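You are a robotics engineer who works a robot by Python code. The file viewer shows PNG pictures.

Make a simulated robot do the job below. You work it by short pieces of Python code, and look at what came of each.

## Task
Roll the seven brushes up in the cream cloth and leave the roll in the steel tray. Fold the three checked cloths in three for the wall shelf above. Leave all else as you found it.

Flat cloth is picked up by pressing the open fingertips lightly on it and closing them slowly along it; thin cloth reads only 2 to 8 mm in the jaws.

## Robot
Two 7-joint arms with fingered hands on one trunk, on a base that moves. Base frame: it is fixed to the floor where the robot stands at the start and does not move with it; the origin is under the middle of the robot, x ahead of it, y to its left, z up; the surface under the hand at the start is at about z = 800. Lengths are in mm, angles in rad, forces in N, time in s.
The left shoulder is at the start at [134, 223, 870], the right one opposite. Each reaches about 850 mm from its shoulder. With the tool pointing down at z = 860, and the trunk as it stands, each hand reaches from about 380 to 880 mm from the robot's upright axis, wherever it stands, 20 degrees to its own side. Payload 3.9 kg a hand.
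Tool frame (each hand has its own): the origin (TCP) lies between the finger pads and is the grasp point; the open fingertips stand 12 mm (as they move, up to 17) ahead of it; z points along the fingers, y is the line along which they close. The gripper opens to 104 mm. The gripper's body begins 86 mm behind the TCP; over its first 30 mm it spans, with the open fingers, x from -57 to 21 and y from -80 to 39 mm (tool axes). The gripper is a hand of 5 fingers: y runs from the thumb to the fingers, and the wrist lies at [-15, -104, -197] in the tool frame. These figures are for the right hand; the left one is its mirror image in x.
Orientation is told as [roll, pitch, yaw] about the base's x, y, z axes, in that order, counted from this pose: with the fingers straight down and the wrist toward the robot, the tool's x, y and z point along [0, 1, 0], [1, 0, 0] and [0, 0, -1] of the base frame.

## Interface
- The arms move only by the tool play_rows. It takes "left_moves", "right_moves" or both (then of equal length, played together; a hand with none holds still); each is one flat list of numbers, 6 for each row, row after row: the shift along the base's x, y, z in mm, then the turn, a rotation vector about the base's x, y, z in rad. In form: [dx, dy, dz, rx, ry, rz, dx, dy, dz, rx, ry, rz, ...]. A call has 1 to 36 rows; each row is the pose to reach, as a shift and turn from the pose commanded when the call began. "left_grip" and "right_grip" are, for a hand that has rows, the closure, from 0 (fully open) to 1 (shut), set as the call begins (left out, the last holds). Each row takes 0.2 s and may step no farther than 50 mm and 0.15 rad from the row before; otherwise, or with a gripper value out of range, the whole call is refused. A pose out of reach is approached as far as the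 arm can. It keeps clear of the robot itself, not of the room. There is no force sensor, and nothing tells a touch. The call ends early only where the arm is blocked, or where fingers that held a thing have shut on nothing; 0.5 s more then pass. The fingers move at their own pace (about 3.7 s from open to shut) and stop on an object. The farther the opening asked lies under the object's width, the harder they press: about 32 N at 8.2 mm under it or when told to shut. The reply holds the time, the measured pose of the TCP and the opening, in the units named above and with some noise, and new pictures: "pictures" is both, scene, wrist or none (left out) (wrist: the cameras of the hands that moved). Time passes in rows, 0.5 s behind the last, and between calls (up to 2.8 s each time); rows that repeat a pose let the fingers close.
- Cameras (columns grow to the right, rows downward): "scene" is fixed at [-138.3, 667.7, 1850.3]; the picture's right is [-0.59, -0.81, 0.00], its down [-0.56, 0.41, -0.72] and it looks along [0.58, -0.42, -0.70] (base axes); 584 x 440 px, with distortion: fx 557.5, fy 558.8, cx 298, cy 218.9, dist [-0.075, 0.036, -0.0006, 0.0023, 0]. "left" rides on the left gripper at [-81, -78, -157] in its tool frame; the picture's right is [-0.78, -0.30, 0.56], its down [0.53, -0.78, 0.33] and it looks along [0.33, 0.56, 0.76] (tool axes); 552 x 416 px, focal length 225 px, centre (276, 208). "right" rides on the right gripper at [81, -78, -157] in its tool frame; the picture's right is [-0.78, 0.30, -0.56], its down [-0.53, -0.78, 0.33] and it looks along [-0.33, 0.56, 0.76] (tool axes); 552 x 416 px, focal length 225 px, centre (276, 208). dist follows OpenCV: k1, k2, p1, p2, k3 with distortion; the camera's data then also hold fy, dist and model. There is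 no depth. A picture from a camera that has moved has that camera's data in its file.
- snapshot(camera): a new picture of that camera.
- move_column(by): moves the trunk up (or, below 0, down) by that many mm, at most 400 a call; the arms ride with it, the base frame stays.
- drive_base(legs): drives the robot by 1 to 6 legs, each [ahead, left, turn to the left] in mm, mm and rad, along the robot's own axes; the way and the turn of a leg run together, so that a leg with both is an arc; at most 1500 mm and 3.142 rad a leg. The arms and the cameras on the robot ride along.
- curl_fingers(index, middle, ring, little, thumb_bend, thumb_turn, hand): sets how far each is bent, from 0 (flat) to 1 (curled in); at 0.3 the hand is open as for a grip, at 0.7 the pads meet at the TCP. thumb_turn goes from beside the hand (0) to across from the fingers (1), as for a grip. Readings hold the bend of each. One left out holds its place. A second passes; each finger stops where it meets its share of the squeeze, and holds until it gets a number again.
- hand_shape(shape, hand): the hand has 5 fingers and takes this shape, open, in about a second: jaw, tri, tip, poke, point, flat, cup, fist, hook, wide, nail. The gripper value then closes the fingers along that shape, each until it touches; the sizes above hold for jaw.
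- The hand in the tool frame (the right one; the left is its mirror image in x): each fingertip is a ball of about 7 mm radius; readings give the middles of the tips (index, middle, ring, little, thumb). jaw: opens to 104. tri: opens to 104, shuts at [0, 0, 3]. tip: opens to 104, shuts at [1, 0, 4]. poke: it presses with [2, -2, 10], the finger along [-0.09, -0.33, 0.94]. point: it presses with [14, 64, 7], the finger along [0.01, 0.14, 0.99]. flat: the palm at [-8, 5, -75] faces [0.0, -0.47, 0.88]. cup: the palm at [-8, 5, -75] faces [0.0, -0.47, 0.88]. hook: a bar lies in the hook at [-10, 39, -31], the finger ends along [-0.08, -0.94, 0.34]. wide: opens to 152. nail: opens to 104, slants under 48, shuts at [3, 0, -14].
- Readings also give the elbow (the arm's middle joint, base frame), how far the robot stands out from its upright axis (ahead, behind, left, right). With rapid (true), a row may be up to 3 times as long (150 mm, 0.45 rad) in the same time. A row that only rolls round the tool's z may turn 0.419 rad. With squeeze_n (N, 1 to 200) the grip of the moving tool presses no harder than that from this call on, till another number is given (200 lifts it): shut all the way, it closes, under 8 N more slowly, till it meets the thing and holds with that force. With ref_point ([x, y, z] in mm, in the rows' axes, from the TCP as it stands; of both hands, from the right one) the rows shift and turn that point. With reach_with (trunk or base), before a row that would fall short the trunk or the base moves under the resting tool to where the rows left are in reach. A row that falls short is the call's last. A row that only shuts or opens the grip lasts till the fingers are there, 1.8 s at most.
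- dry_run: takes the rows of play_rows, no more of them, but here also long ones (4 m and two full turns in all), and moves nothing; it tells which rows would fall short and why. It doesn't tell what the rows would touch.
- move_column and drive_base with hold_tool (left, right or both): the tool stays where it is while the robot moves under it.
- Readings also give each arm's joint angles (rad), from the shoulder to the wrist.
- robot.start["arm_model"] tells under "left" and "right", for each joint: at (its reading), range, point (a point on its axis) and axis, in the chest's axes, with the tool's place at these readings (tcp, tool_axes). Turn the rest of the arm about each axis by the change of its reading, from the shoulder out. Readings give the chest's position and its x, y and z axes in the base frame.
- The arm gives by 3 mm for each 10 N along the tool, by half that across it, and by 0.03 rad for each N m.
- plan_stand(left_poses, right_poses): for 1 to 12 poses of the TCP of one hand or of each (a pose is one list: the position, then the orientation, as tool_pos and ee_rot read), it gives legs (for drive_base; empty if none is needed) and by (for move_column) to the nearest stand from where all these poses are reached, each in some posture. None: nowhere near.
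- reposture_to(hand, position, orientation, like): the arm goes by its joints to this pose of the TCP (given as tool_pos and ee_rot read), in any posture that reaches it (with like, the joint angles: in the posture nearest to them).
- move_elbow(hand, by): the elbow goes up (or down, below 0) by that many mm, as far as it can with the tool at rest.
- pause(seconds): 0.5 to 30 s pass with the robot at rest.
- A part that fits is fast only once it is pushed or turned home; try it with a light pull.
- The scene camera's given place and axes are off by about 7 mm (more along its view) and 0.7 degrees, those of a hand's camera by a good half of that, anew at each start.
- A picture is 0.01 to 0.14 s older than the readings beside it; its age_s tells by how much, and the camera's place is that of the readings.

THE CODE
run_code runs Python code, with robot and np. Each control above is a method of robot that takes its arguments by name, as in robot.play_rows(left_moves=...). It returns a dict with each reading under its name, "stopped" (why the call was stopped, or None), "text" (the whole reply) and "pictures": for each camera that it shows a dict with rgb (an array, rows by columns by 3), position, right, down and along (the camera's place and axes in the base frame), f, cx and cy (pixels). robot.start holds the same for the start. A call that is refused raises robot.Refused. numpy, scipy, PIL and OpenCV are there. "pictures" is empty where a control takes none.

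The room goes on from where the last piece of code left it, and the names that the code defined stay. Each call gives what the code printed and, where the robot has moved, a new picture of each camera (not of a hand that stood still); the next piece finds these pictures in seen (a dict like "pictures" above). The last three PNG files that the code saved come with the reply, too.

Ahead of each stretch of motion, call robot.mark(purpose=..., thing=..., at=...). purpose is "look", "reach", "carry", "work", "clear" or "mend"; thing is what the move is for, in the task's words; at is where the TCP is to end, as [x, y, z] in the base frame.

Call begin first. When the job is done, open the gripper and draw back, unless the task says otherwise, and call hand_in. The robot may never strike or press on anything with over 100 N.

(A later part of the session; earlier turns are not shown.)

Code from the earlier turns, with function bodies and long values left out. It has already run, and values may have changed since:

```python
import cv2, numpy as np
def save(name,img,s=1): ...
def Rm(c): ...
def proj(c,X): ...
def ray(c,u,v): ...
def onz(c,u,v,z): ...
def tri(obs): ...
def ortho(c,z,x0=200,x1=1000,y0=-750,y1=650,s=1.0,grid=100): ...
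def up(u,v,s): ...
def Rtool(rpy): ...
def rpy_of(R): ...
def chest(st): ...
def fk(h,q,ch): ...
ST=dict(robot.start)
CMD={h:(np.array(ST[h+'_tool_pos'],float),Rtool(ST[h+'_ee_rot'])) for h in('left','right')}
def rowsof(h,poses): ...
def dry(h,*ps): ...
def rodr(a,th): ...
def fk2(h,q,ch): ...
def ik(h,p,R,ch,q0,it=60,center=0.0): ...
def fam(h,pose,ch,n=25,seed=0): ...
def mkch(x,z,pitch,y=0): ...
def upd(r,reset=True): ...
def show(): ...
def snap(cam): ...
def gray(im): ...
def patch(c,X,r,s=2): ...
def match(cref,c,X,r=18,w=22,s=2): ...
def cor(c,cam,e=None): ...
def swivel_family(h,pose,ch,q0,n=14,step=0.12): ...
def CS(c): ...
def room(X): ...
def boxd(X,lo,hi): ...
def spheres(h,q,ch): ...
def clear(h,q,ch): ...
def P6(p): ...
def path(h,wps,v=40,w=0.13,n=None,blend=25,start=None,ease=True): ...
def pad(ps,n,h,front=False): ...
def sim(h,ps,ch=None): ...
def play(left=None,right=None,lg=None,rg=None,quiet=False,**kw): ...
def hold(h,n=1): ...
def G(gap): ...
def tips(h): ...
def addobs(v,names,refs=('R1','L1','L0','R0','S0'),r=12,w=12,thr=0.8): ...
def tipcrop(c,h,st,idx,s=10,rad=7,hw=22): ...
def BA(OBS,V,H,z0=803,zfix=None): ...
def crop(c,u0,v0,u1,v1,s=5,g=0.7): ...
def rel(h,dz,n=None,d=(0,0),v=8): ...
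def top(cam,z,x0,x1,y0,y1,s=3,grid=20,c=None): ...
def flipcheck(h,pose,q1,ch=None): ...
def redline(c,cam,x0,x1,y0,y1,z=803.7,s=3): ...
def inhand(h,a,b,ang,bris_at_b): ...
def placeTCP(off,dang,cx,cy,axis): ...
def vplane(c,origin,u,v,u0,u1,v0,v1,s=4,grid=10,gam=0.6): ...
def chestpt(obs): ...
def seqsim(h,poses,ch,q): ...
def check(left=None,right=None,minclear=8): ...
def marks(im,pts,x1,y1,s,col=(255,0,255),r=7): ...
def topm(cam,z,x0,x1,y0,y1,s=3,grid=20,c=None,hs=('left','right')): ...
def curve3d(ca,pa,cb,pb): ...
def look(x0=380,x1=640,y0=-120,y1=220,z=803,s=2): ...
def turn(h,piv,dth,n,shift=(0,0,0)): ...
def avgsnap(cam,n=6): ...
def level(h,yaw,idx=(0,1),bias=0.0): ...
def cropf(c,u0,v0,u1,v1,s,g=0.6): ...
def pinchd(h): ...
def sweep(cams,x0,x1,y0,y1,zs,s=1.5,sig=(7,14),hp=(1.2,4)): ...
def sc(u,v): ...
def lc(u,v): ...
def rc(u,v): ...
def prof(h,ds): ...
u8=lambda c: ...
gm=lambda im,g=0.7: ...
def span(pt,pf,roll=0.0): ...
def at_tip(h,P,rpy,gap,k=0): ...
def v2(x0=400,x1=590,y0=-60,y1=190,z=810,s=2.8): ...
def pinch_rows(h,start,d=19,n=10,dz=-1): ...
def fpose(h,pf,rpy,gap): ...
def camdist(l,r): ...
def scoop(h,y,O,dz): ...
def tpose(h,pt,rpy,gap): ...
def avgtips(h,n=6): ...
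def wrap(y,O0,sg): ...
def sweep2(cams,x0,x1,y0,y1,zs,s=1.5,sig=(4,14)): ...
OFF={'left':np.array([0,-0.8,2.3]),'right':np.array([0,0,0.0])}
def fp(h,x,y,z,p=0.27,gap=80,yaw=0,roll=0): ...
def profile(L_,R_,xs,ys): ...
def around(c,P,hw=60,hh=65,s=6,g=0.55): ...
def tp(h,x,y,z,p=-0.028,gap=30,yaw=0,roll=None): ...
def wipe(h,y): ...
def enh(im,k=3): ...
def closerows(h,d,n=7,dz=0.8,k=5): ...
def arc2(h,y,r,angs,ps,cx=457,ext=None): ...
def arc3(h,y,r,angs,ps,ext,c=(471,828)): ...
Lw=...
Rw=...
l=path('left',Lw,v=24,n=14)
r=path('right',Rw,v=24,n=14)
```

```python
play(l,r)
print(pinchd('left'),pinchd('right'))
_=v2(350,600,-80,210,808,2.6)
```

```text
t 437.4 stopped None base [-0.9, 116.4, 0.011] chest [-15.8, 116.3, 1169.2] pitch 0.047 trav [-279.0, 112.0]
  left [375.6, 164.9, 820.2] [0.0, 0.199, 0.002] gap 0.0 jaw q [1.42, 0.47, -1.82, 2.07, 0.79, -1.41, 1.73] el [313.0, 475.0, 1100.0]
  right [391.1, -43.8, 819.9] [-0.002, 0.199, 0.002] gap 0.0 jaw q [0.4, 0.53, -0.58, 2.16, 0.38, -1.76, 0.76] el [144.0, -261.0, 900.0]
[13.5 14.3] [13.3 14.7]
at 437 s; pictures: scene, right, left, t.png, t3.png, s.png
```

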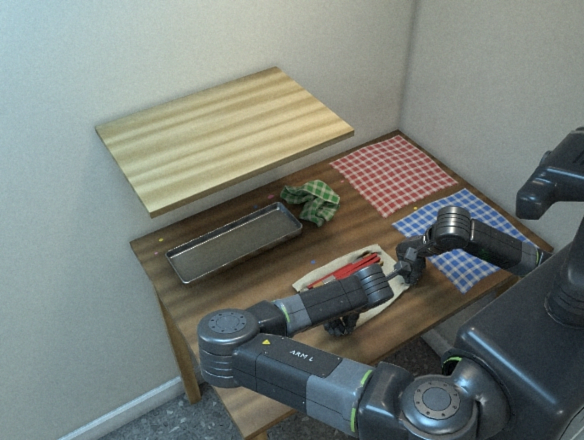

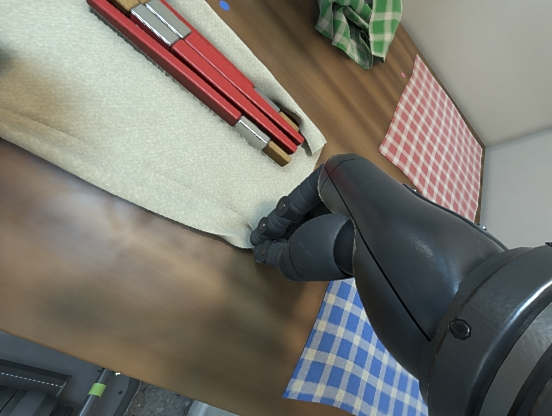

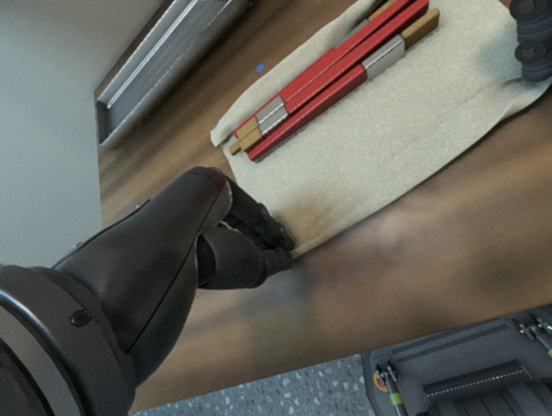

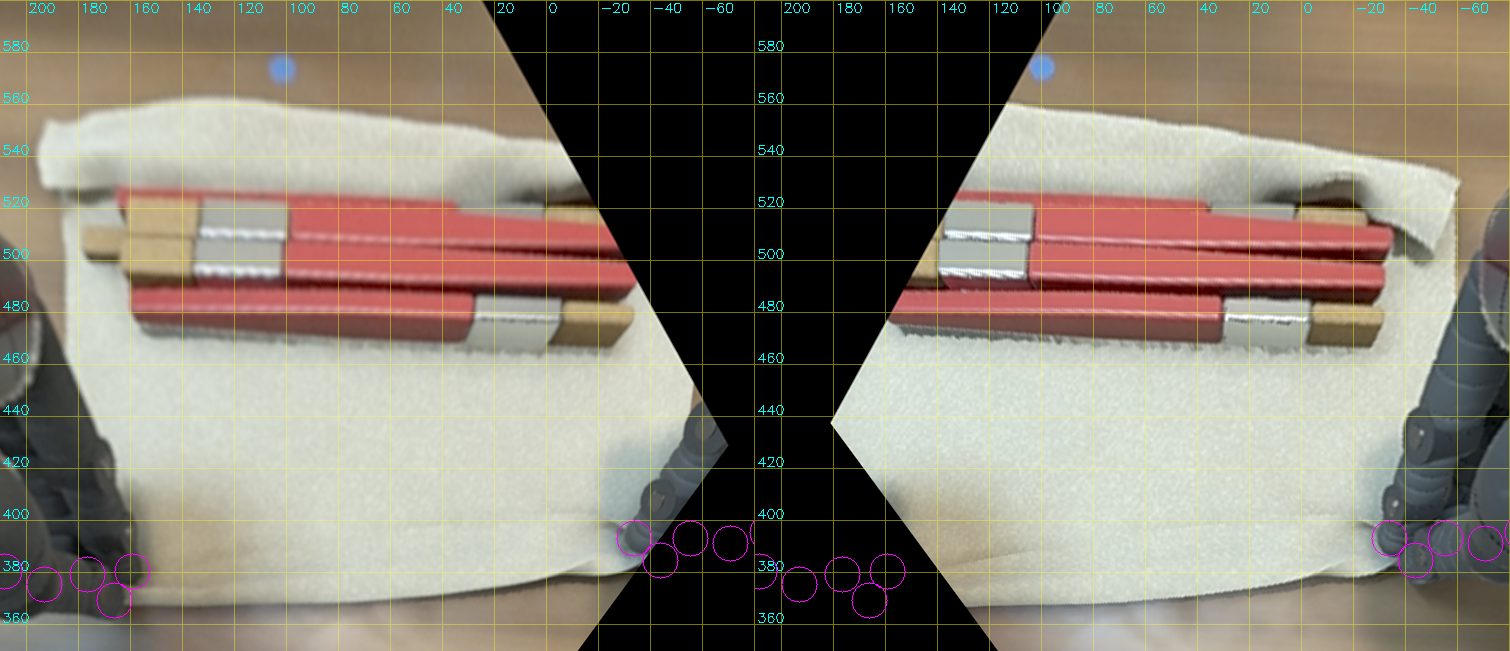

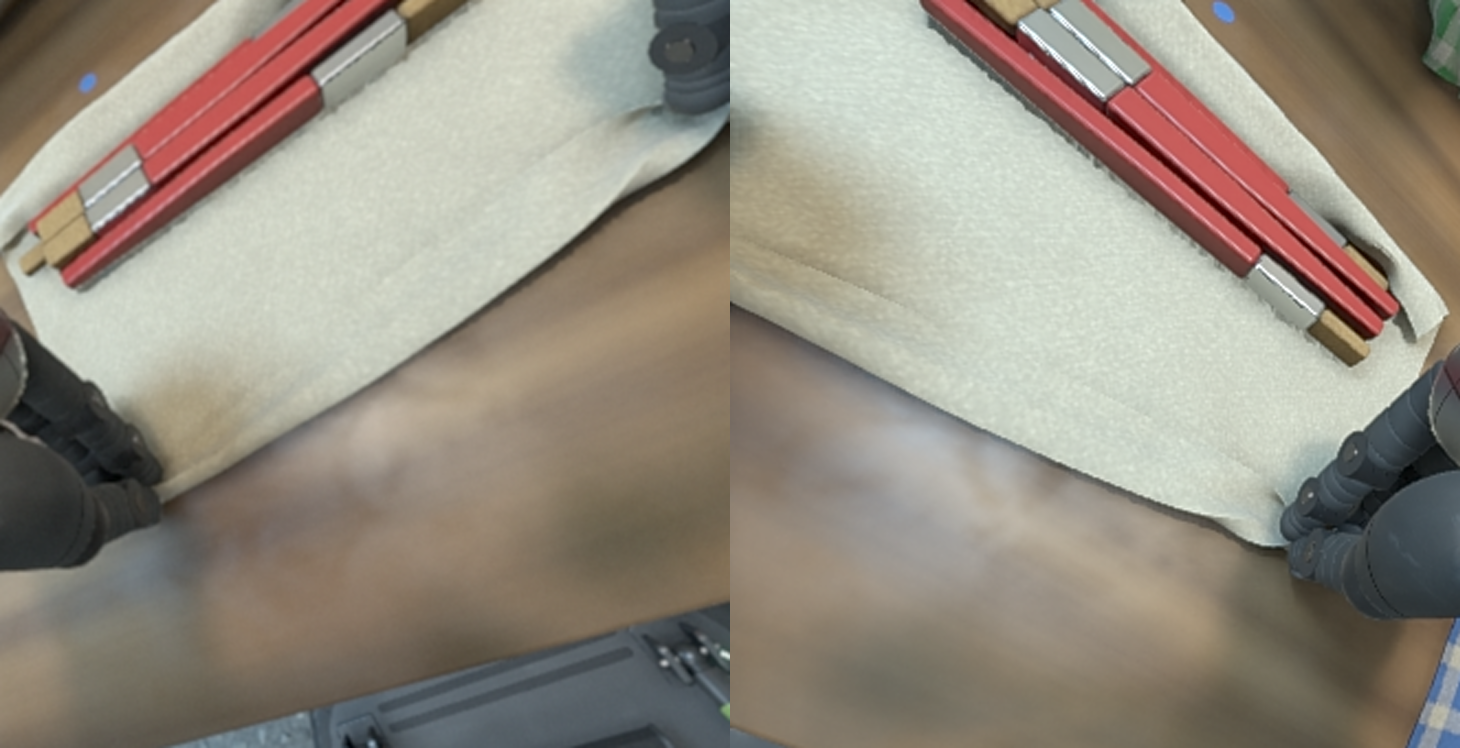

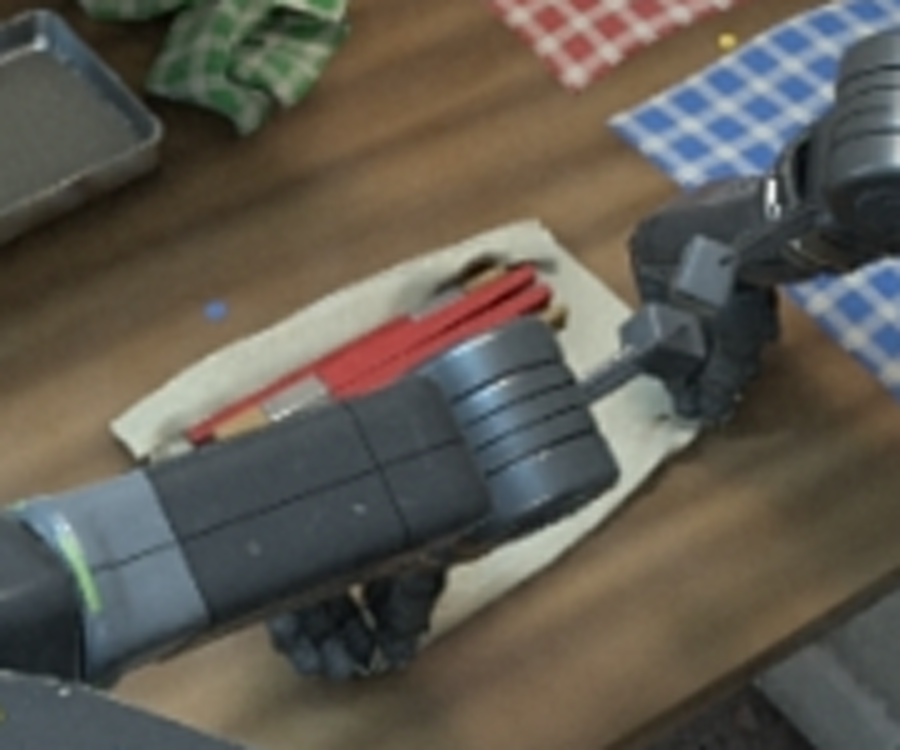

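```python
L_,R_,S_=_
profile(L_,R_,list(range(560,459,-5)),[130,110,90,70,50,30,10])
save('a.png',np.hstack([cropf(L_,190,0,450,180,3.2,0.9)]))
save('b.png',np.hstack([cropf(R_,80,0,340,180,4,0.9)]))
```

```text
[130, 110, 90, 70, 50, 30, 10]
560 817/0.4 815/0.3 836/0.3 819/0.3 844/0.3 842/0.2 815/0.3
555 820/0.4 818/0.3 839/0.3 840/0.2 846/0.4 845/0.2 818/0.2
550 823/0.3 798/0.4 841/0.3 840/0.2 849/0.3 798/0.3 798/0.2
545 826/0.2 801/0.4 844/0.3 842/0.4 839/0.3 849/0.2 800/0.3
540 830/0.1 828/0.2 846/0.2 844/0.4 842/0.3 843/0.1 802/0.2
535 815/0.1 819/0.2 849/0.2 840/0.3 844/0.3 829/0.1 804/0.1
530 818/0.2 798/0.2 830/0.2 842/0.2 847/0.3 849/0.1 801/0.2
525 822/0.2 825/0.2 832/0.3 842/0.2 849/0.2 804/0.1 814/0.2
520 800/0.2 818/0.1 849/0.2 837/0.2 823/0.3 825/0.2 818/0.2
515 806/0.2 821/0.1 832/0.2 825/0.2 825/0.2 810/0.2 798/0.3
510 828/0.2 801/0.1 834/0.3 809/0.2 808/0.4 814/0.2 800/0.3
505 831/0.2 825/0.2 809/0.2 812/0.3 809/0.4 816/0.1 836/0.2
500 834/0.2 829/0.3 827/0.2 813/0.2 811/0.2 827/0.1 829/0.3
495 838/0.3 832/0.3 830/0.3 830/0.1 813/0.1 830/0.1 845/0.3
490 836/0.3 835/0.2 832/0.3 832/0.0 815/0.1 815/0.2 823/0.3
485 837/0.3 814/0.2 834/0.3 835/0.0 817/0.1 817/0.2 848/0.3
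480 808/0.3 831/0.2 834/0.2 834/0.1 818/0.3 818/0.3 823/0.2
475 831/0.2 805/0.2 814/0.2 827/0.1 820/0.3 818/0.3 814/0.2
470 812/0.1 823/0.1 805/0.1 805/0.2 824/0.2 820/0.2 809/0.2
465 800/0.2 826/0.2 840/0.2 809/0.2 826/0.2 808/0.2 808/0.2
460 831/0.2 819/0.2 843/0.3 835/0.3 849/0.1 849/0.1 810/0.2
at 437 s; pictures: a.png, b.png
```

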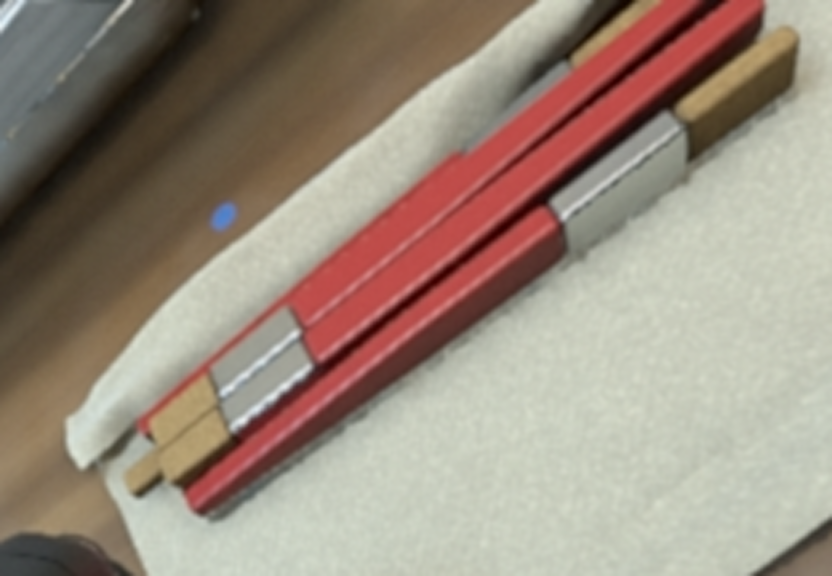

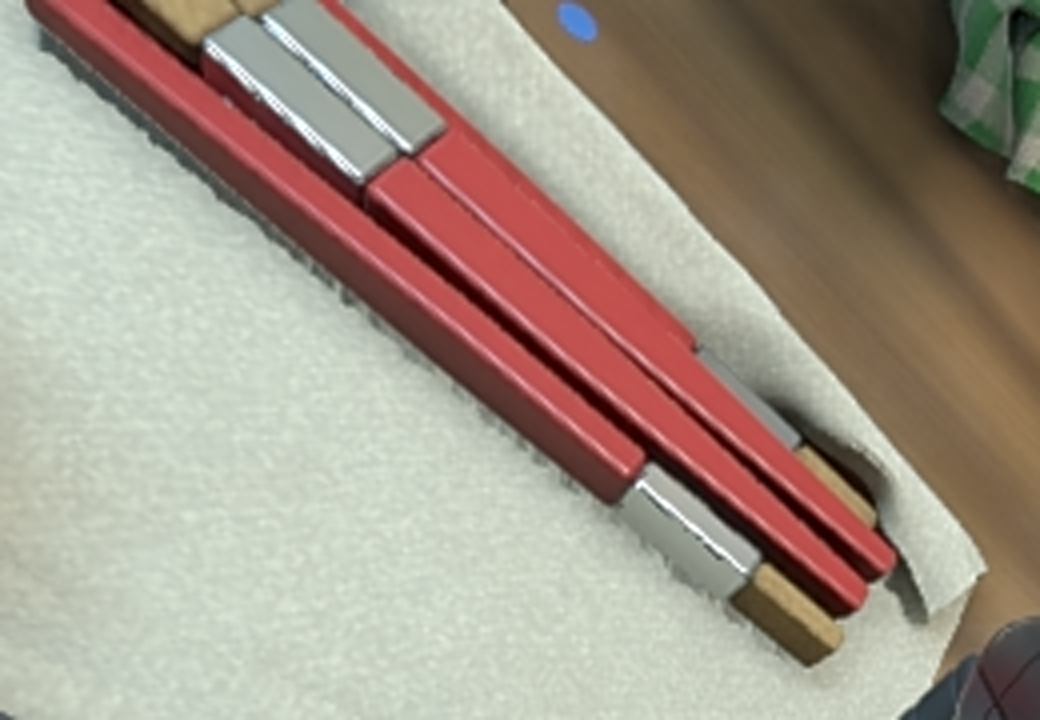

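```python
Lc=cor(L_,'left');Rc=cor(R_,'right')
for n,a,b in [('A',(553,207),(632,480)),('Abot',(568,255),(622,505)),('B',(316,363),(364,187)),('C',(293,308),(445,127)),('D',(462,152),(696,345))]:
    print(n,tri([(Lc,190+a[0]/3.2,a[1]/3.2),(Rc,80+b[0]/4,b[1]/4)]))
```

```text
A (array([471.67654395,  30.38409374, 818.8526812 ]), [[1.5, 1.6], [0.8, -2.0]])
Abot (array([476.71659089,  28.61757742, 797.40432931]), [[-0.8, -1.0], [-0.6, 1.1]])
B (array([484.39840108, 100.05585613, 818.90293558]), [[0.1, 0.1], [0.1, -0.2]])
C (array([507.52895853,  97.34383158, 819.53272918]), [[-0.7, -0.8], [-0.5, 1.2]])
D (array([516.44383599,  35.16893016, 812.01072778]), [[-0.3, -0.4], [-0.2, 0.4]])
at 437 s; pictures: none, as the robot has not moved
```

```python
robot.mark(purpose='reach',thing='cream cloth (inner flap)',at=[548,176,816])
pl,Rl=CMD['left'];pr,Rr_=CMD['right']
l0=[(pl+[-1,0,-1],Rl),(pl+[-3,0,0],Rl),(pl+[-5,0,5],Rl)];r0=[(pr+[-1,0,-1],Rr_),(pr+[-3,0,0],Rr_),(pr+[-5,0,5],Rr_)]
l=l0+path('left',[[385,168,850,0,0.15,0],[480,174,858,0,0.08,0],[546,176,842,0,0.04,0]],v=32,n=7,start=l0[-1])
r=r0+path('right',[[400,-44,850,0,0.15,0],[480,-44,856,0,0.08,0],[530,-44,840,0,0.04,0]],v=32,n=7,start=r0[-1])
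print(camdist(l,r))
if check(l,r):
    play(l,r,lg=G(38),rg=G(38))
    L_,R_,S_=v2(440,600,-80,210,808,2.6)
```

```text
49.37610758251401
left 10 {'clear': (52, 'table', 'knuck'), 'err': np.float64(0.1), 'margin': np.float64(0.41), 'q': [1.49, 0.41, -1.77, 1.59, 0.83, -1.15, 1.4], 'el': [324.0, 456.0, 1120.0]}
right 10 {'clear': (50, 'table', 'knuck'), 'err': np.float64(0.3), 'margin': np.float64(0.2), 'q': [0.65, 0.43, -0.59, 1.78, 0.35, -1.54, 0.63], 'el': [213.0, -231.0, 924.0]}
['every row is in reach']
t 439.9 stopped None base [-0.9, 116.4, 0.011] chest [-14.7, 116.3, 1168.4] pitch 0.049 trav [-279.0, 112.0]
  left [545.0, 176.1, 840.4] [-0.004, 0.042, 0.0] gap 37.4 jaw q [1.48, 0.41, -1.78, 1.6, 0.82, -1.15, 1.42] el [324.0, 458.0, 1118.0]
  right [530.0, -43.8, 840.2] [0.0, 0.04, 0.005] gap 39.4 jaw q [0.65, 0.44, -0.6, 1.78, 0.35, -1.53, 0.63] el [212.0, -233.0, 924.0]
at 440 s; pictures: scene, right, left, t.png, t3.png, s.png
```

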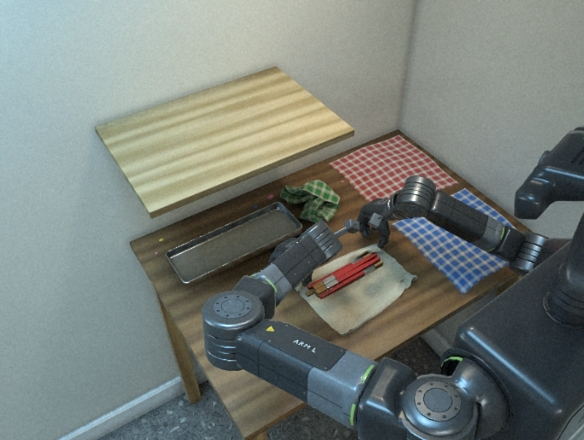

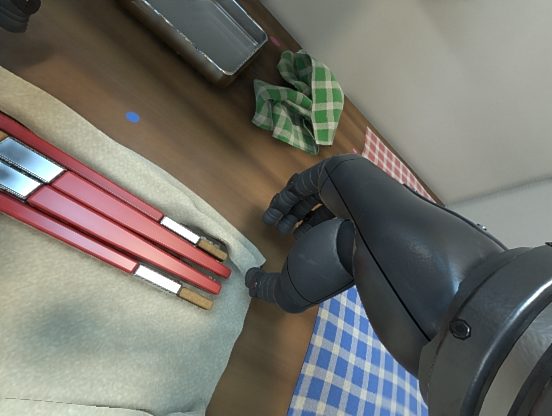

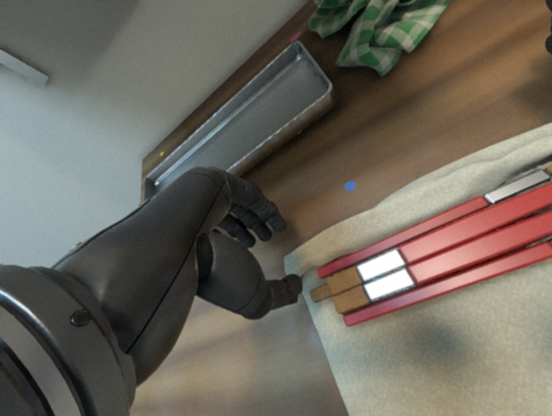

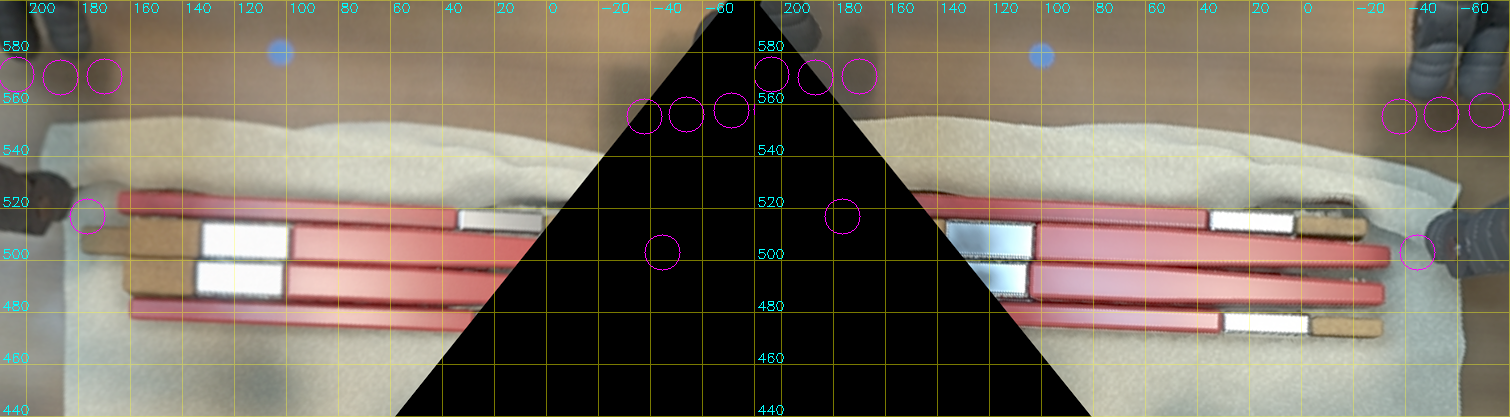

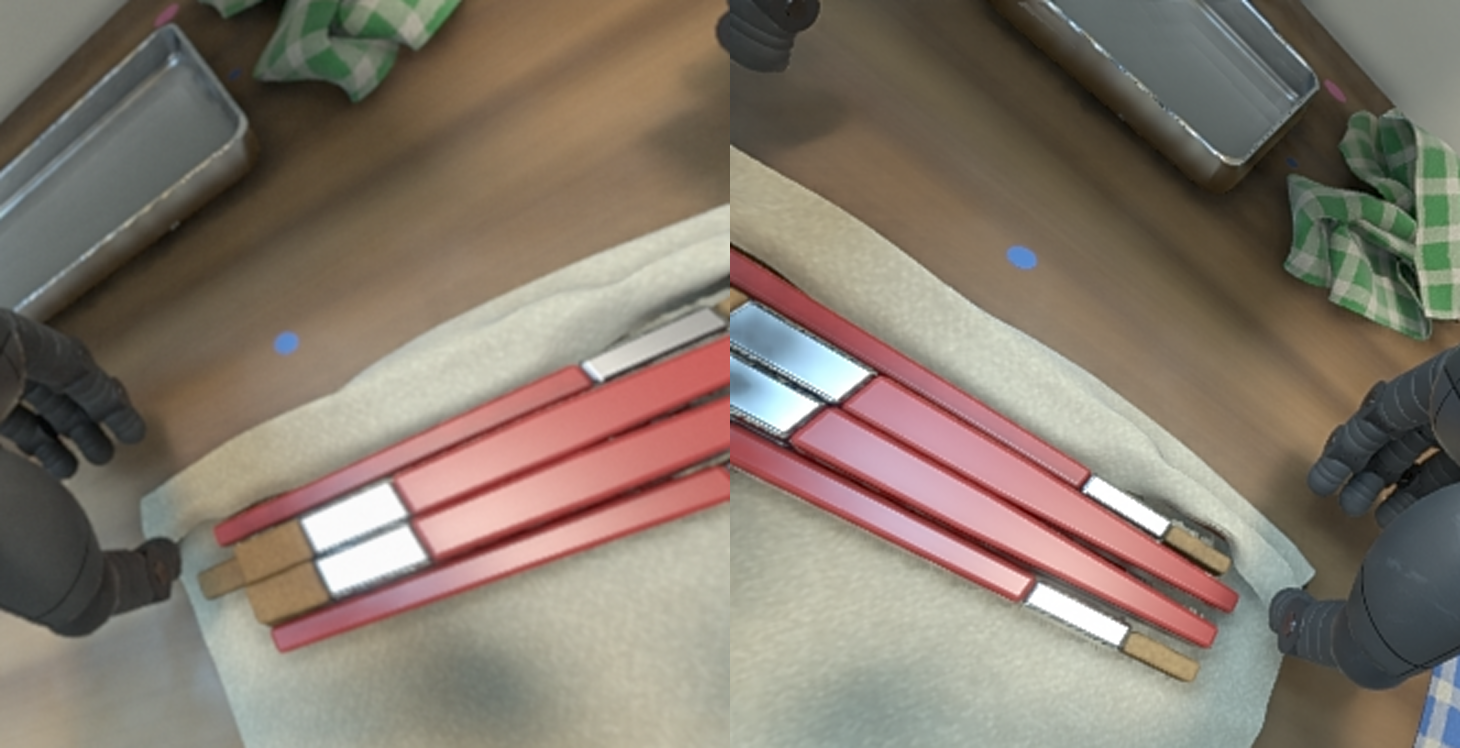

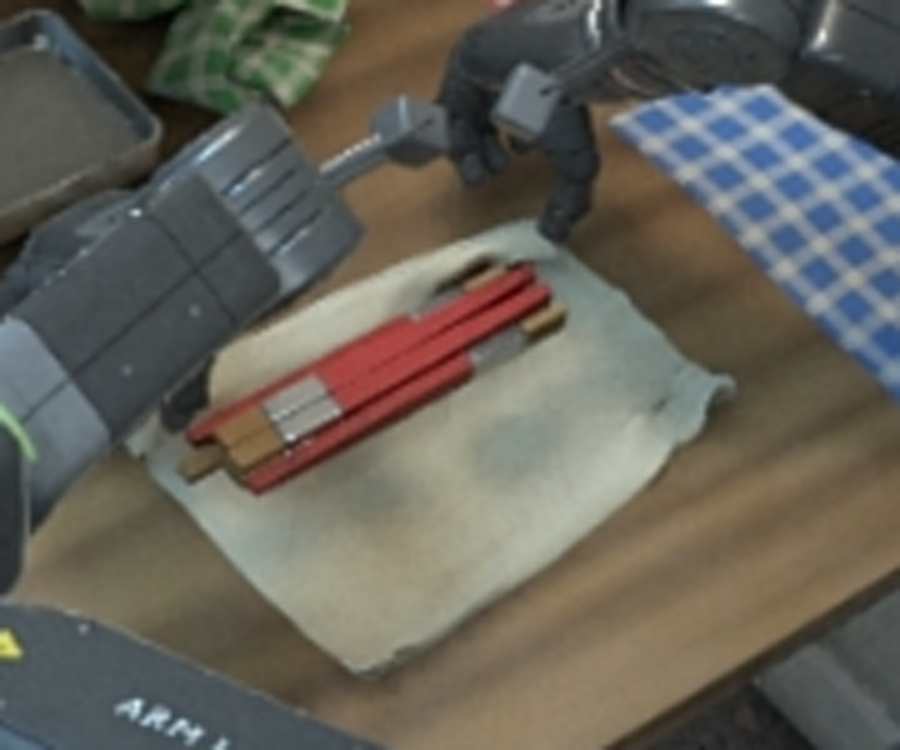

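```python
save('a.png',np.hstack([around(L_,[520,172,810],50,55,7,0.8),around(R_,[510,-35,810],50,55,7,0.8)]))
profile(L_,R_,list(range(560,514,-4)),[140,120,100,80,60,40,20,0])
```

```text
crop 258 223 7
crop 191 213 7
[140, 120, 100, 80, 60, 40, 20, 0]
560 835/0.7 835/0.6 835/0.9 835/0.7 832/0.5 831/0.6 830/0.5 827/0.8
556 834/0.7 836/0.4 836/0.7 834/0.6 832/0.5 831/0.7 830/0.5 827/0.9
552 836/0.6 838/0.3 838/0.4 835/0.5 832/0.6 832/0.6 829/0.5 827/0.8
548 839/0.6 841/0.3 825/0.3 836/0.4 832/0.5 828/0.4 829/0.4 828/0.8
544 841/0.5 829/0.2 830/0.3 833/0.4 835/0.3 828/0.2 843/0.3 829/0.7
540 843/0.4 808/0.2 833/0.3 833/0.4 836/0.3 830/0.2 822/0.4 825/0.6
536 845/0.3 832/0.2 837/0.2 833/0.3 838/0.3 836/0.5 836/0.6 836/0.6
532 844/0.3 828/0.2 828/0.2 846/0.2 844/0.3 837/0.6 836/0.8 836/0.7
528 828/0.3 829/0.2 827/0.3 846/0.4 845/0.5 844/0.6 845/0.6 836/0.4
524 829/0.4 799/0.2 843/0.3 846/0.3 844/0.6 844/0.8 845/0.5 827/0.0
520 832/0.2 801/0.3 842/0.3 842/0.4 843/0.6 844/0.7 844/0.5 831/0.1
516 834/0.2 800/0.2 842/0.3 841/0.2 842/0.4 841/0.6 843/0.5 833/0.3
at 440 s; pictures: a.png
```

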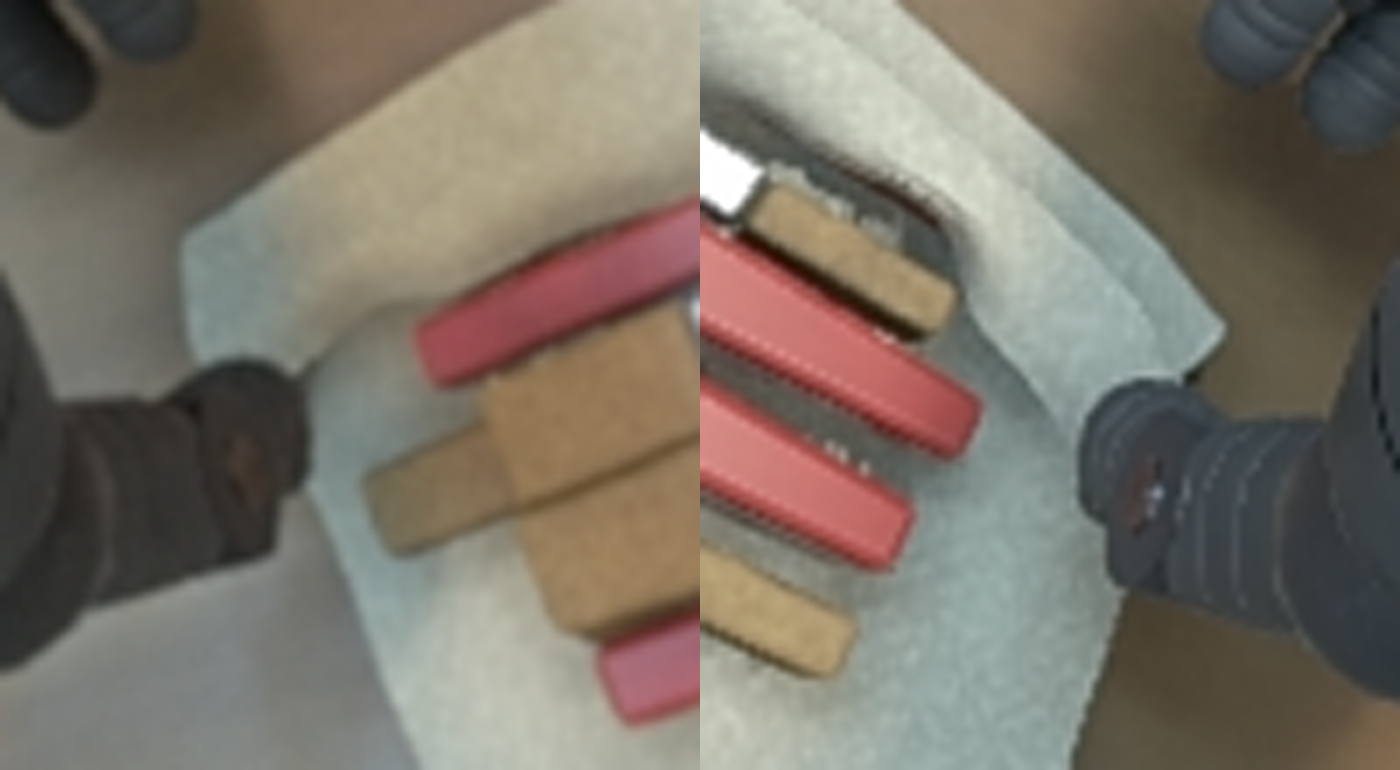

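```python
print(np.array(ST['left_fingertips']),np.array(ST['right_fingertips']))
(Pl,Rl),g=span([531,178,809],[583,178,807.3],roll=-0.02);Pl=Pl+OFF['left'];print(Pl,rpy_of(Rl),g)
(Pr,Rr_),g=span([510,-46,809],[562,-46,807.3],roll=0.02);print(Pr,rpy_of(Rr_),g)
l=path('left',[(Pl+[0,0,12],Rl),(Pl,Rl)],v=[14,6],n=5)
r=path('right',[(Pr+[0,0,12],Rr_),(Pr,Rr_)],v=[14,6],n=5)
if check(l,r):
    play(l,r)
    print(tips('left').round(1),tips('right').round(1))
    L_=avgsnap('left',4);R_=avgsnap('right',4)
    save('a.png',np.hstack([around(L_,Pl,50,55,7,0.8),around(R_,Pr,50,55,7,0.8)]))
```

```text
[[ -6.2  25.7   3.7]
 [ 10.6  25.4   3.8]
 [ 27.5  26.3   0.6]
 [ 44.1  27.9 -12.3]
 [  0.4 -28.    3. ]] [[  5.7  25.2   3.5]
 [-10.2  26.    3.9]
 [-27.5  27.2  -0.5]
 [-42.9  27.1 -12.8]
 [ -0.7 -27.2   2.4]]
[557.02460973 177.26399573 813.64926537] [-0.02        0.00769216  0.        ] 38.02778104051719
[536.02460973 -46.06399573 811.34926537] [0.02       0.00769216 0.        ] 38.02778104051719
left 5 {'clear': (48, 'table', 'knuck'), 'err': np.float64(0.1), 'margin': np.float64(0.77), 'q': [1.43, 0.4, -1.79, 1.54, 0.74, -1.08, 1.44], 'el': [323.0, 454.0, 1103.0]}
right 5 {'clear': (46, 'table', 'knuck'), 'err': np.float64(0.1), 'margin': np.float64(0.5), 'q': [0.6, 0.44, -0.6, 1.74, 0.32, -1.42, 0.64], 'el': [200.0, -235.0, 915.0]}
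['every row is in reach']
t 441.4 stopped None base [-0.9, 116.4, 0.011] chest [-15.2, 116.4, 1168.5] pitch 0.048 trav [-279.0, 112.0]
  left [556.5, 177.2, 812.5] [-0.023, 0.003, 0.0] gap 37.4 jaw q [1.42, 0.4, -1.78, 1.54, 0.72, -1.08, 1.44] el [321.0, 455.0, 1098.0]
  right [536.3, -45.8, 811.9] [0.017, 0.007, -0.003] gap 39.4 jaw q [0.59, 0.44, -0.6, 1.74, 0.31, -1.41, 0.64] el [198.0, -233.0, 914.0]
[[582.2 170.9 808.9]
 [581.9 187.7 808.4]
 [582.8 204.7 811.2]
 [584.4 221.6 823.7]
 [528.5 177.5 809.6]] [[561.5 -40.1 808.3]
 [562.2 -56.  807.6]
 [563.4 -73.4 811.7]
 [563.4 -89.  823.8]
 [509.1 -46.4 809.7]]
crop 226 194 7
crop 224 193 7
at 441 s; pictures: scene, right, left, a.png
```

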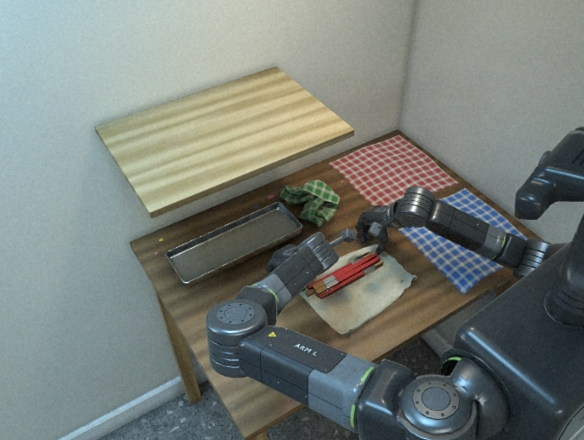

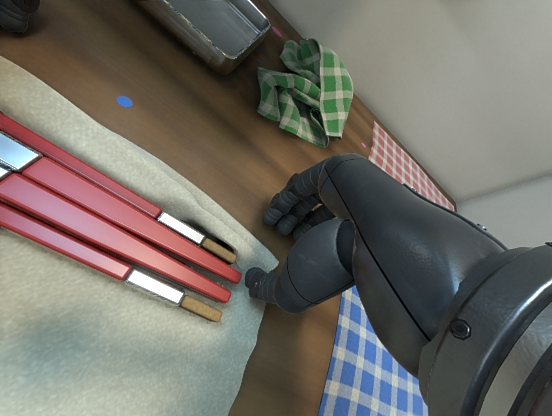

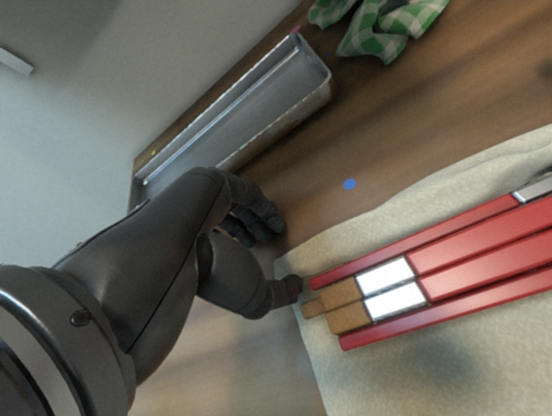

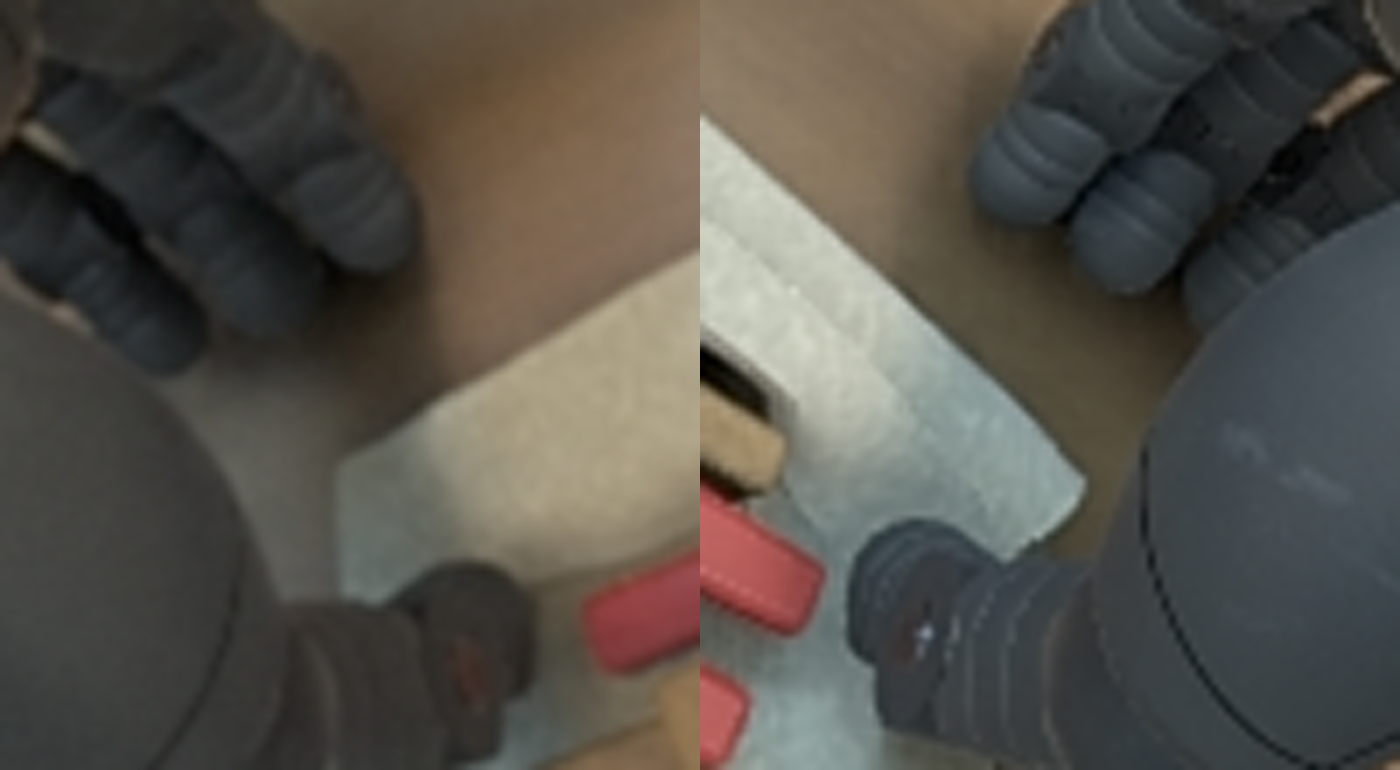

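```python
robot.mark(purpose='work',thing='cream cloth (wrap the inner flap over the brushes)',at=[455,178,830])
l=pinch_rows('left',CMD['left'],15,7,-1.5);r=pinch_rows('right',CMD['right'],17,7,-1)
l+=[l[-1]]*1;r+=[r[-1]]*1
play(l,r,lg=1,rg=1,squeeze_n=14,quiet=True)
print(pinchd('left'),pinchd('right'),ST['left_tool_pos'],ST['right_tool_pos'])
if max(pinchd('left'))>12.5 and max(pinchd('right'))>12.5:
    l=rel('left',22,3,(0,1));r=rel('right',22,3,(3,-1))
    play(l,r);print(pinchd('left'),pinchd('right'))
L_,R_,S_=v2(440,600,-80,210,812,2.6)
```

```text
[ 9. 12.] [23.6 20.3] [541.3, 176.0, 812.7] [519.7, -45.4, 812.8]
at 444 s; pictures: scene, right, left, t.png, t3.png, s.png
```

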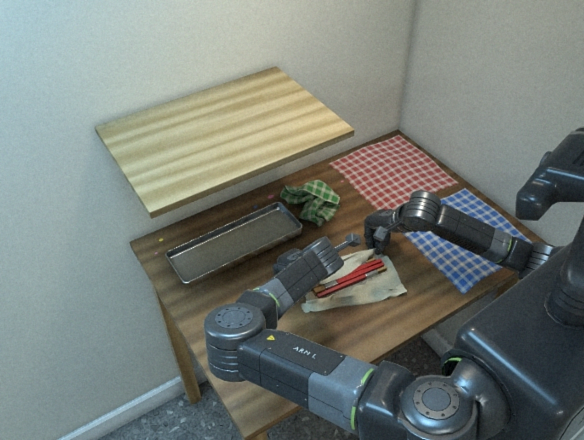

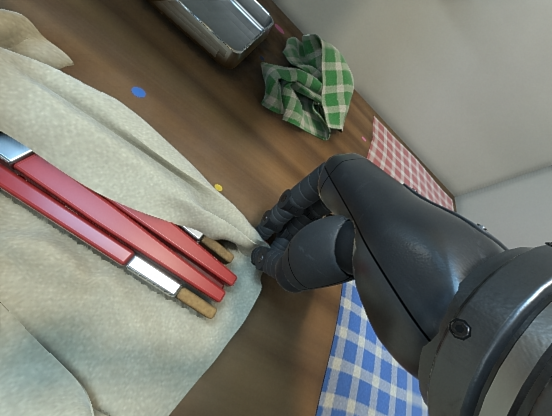

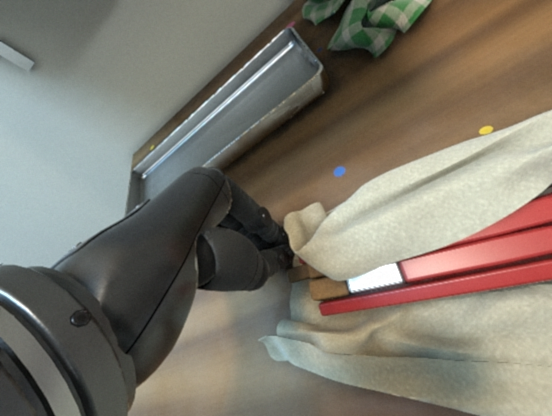

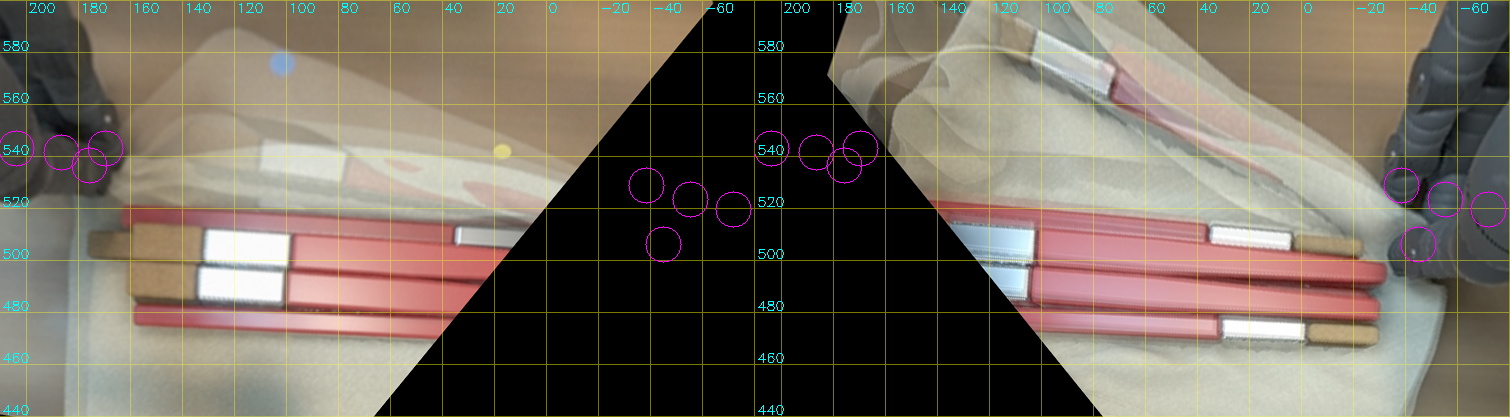

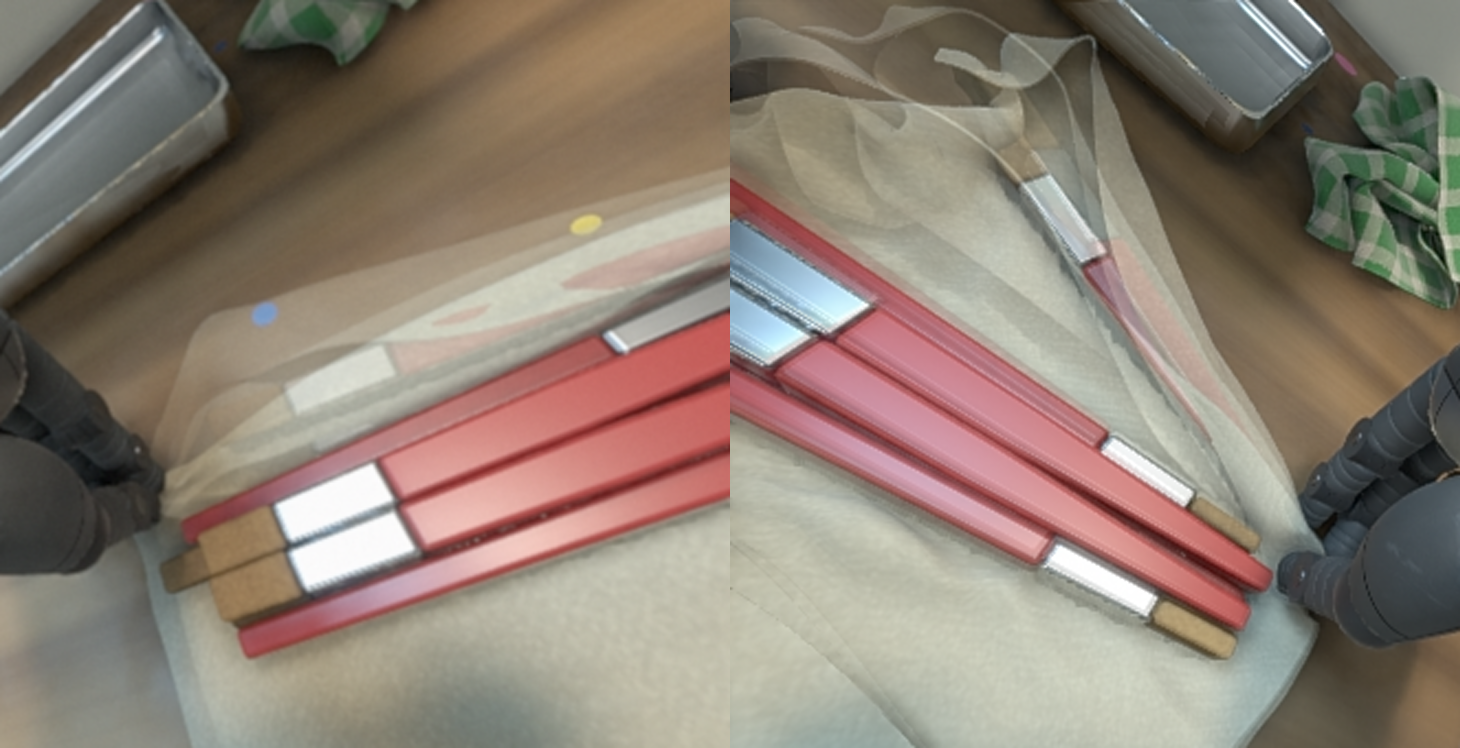

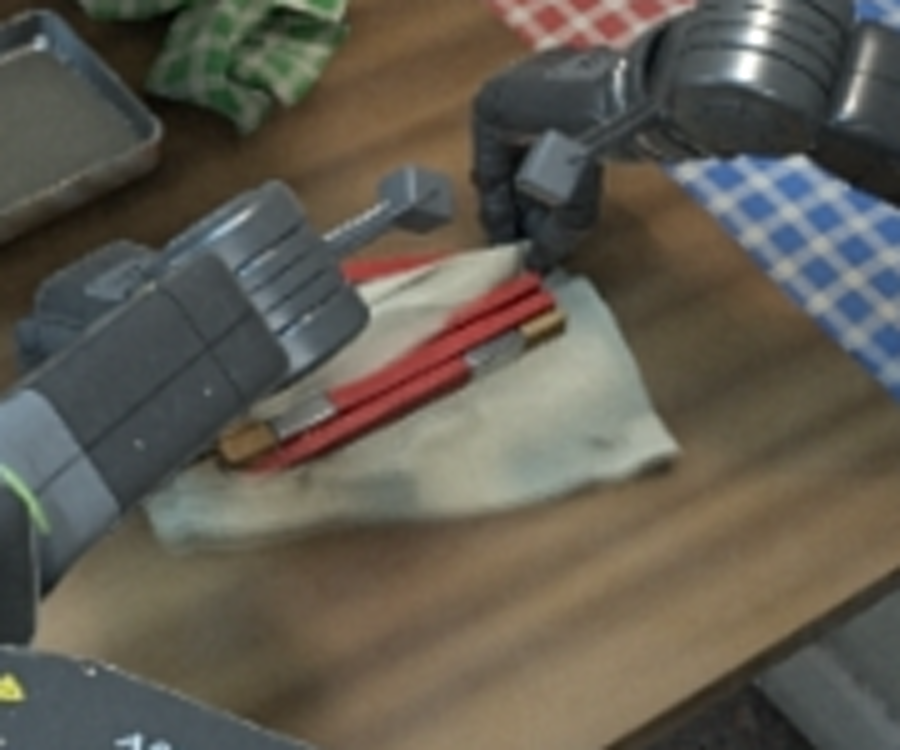

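```python
L_=avgsnap('left',4);R_=avgsnap('right',4);S_=avgsnap('scene',4)
save('a.png',gm(u8(L_)['rgb'],0.8),2);save('b.png',gm(u8(R_)['rgb'],0.8),2);save('c.png',gm(u8(S_)['rgb'],0.85),2)
r=robot.snapshot(camera='scene');print(r['text'][:1500])
```

```text
taken
at 445 s; pictures: a.png, b.png, c.png
```

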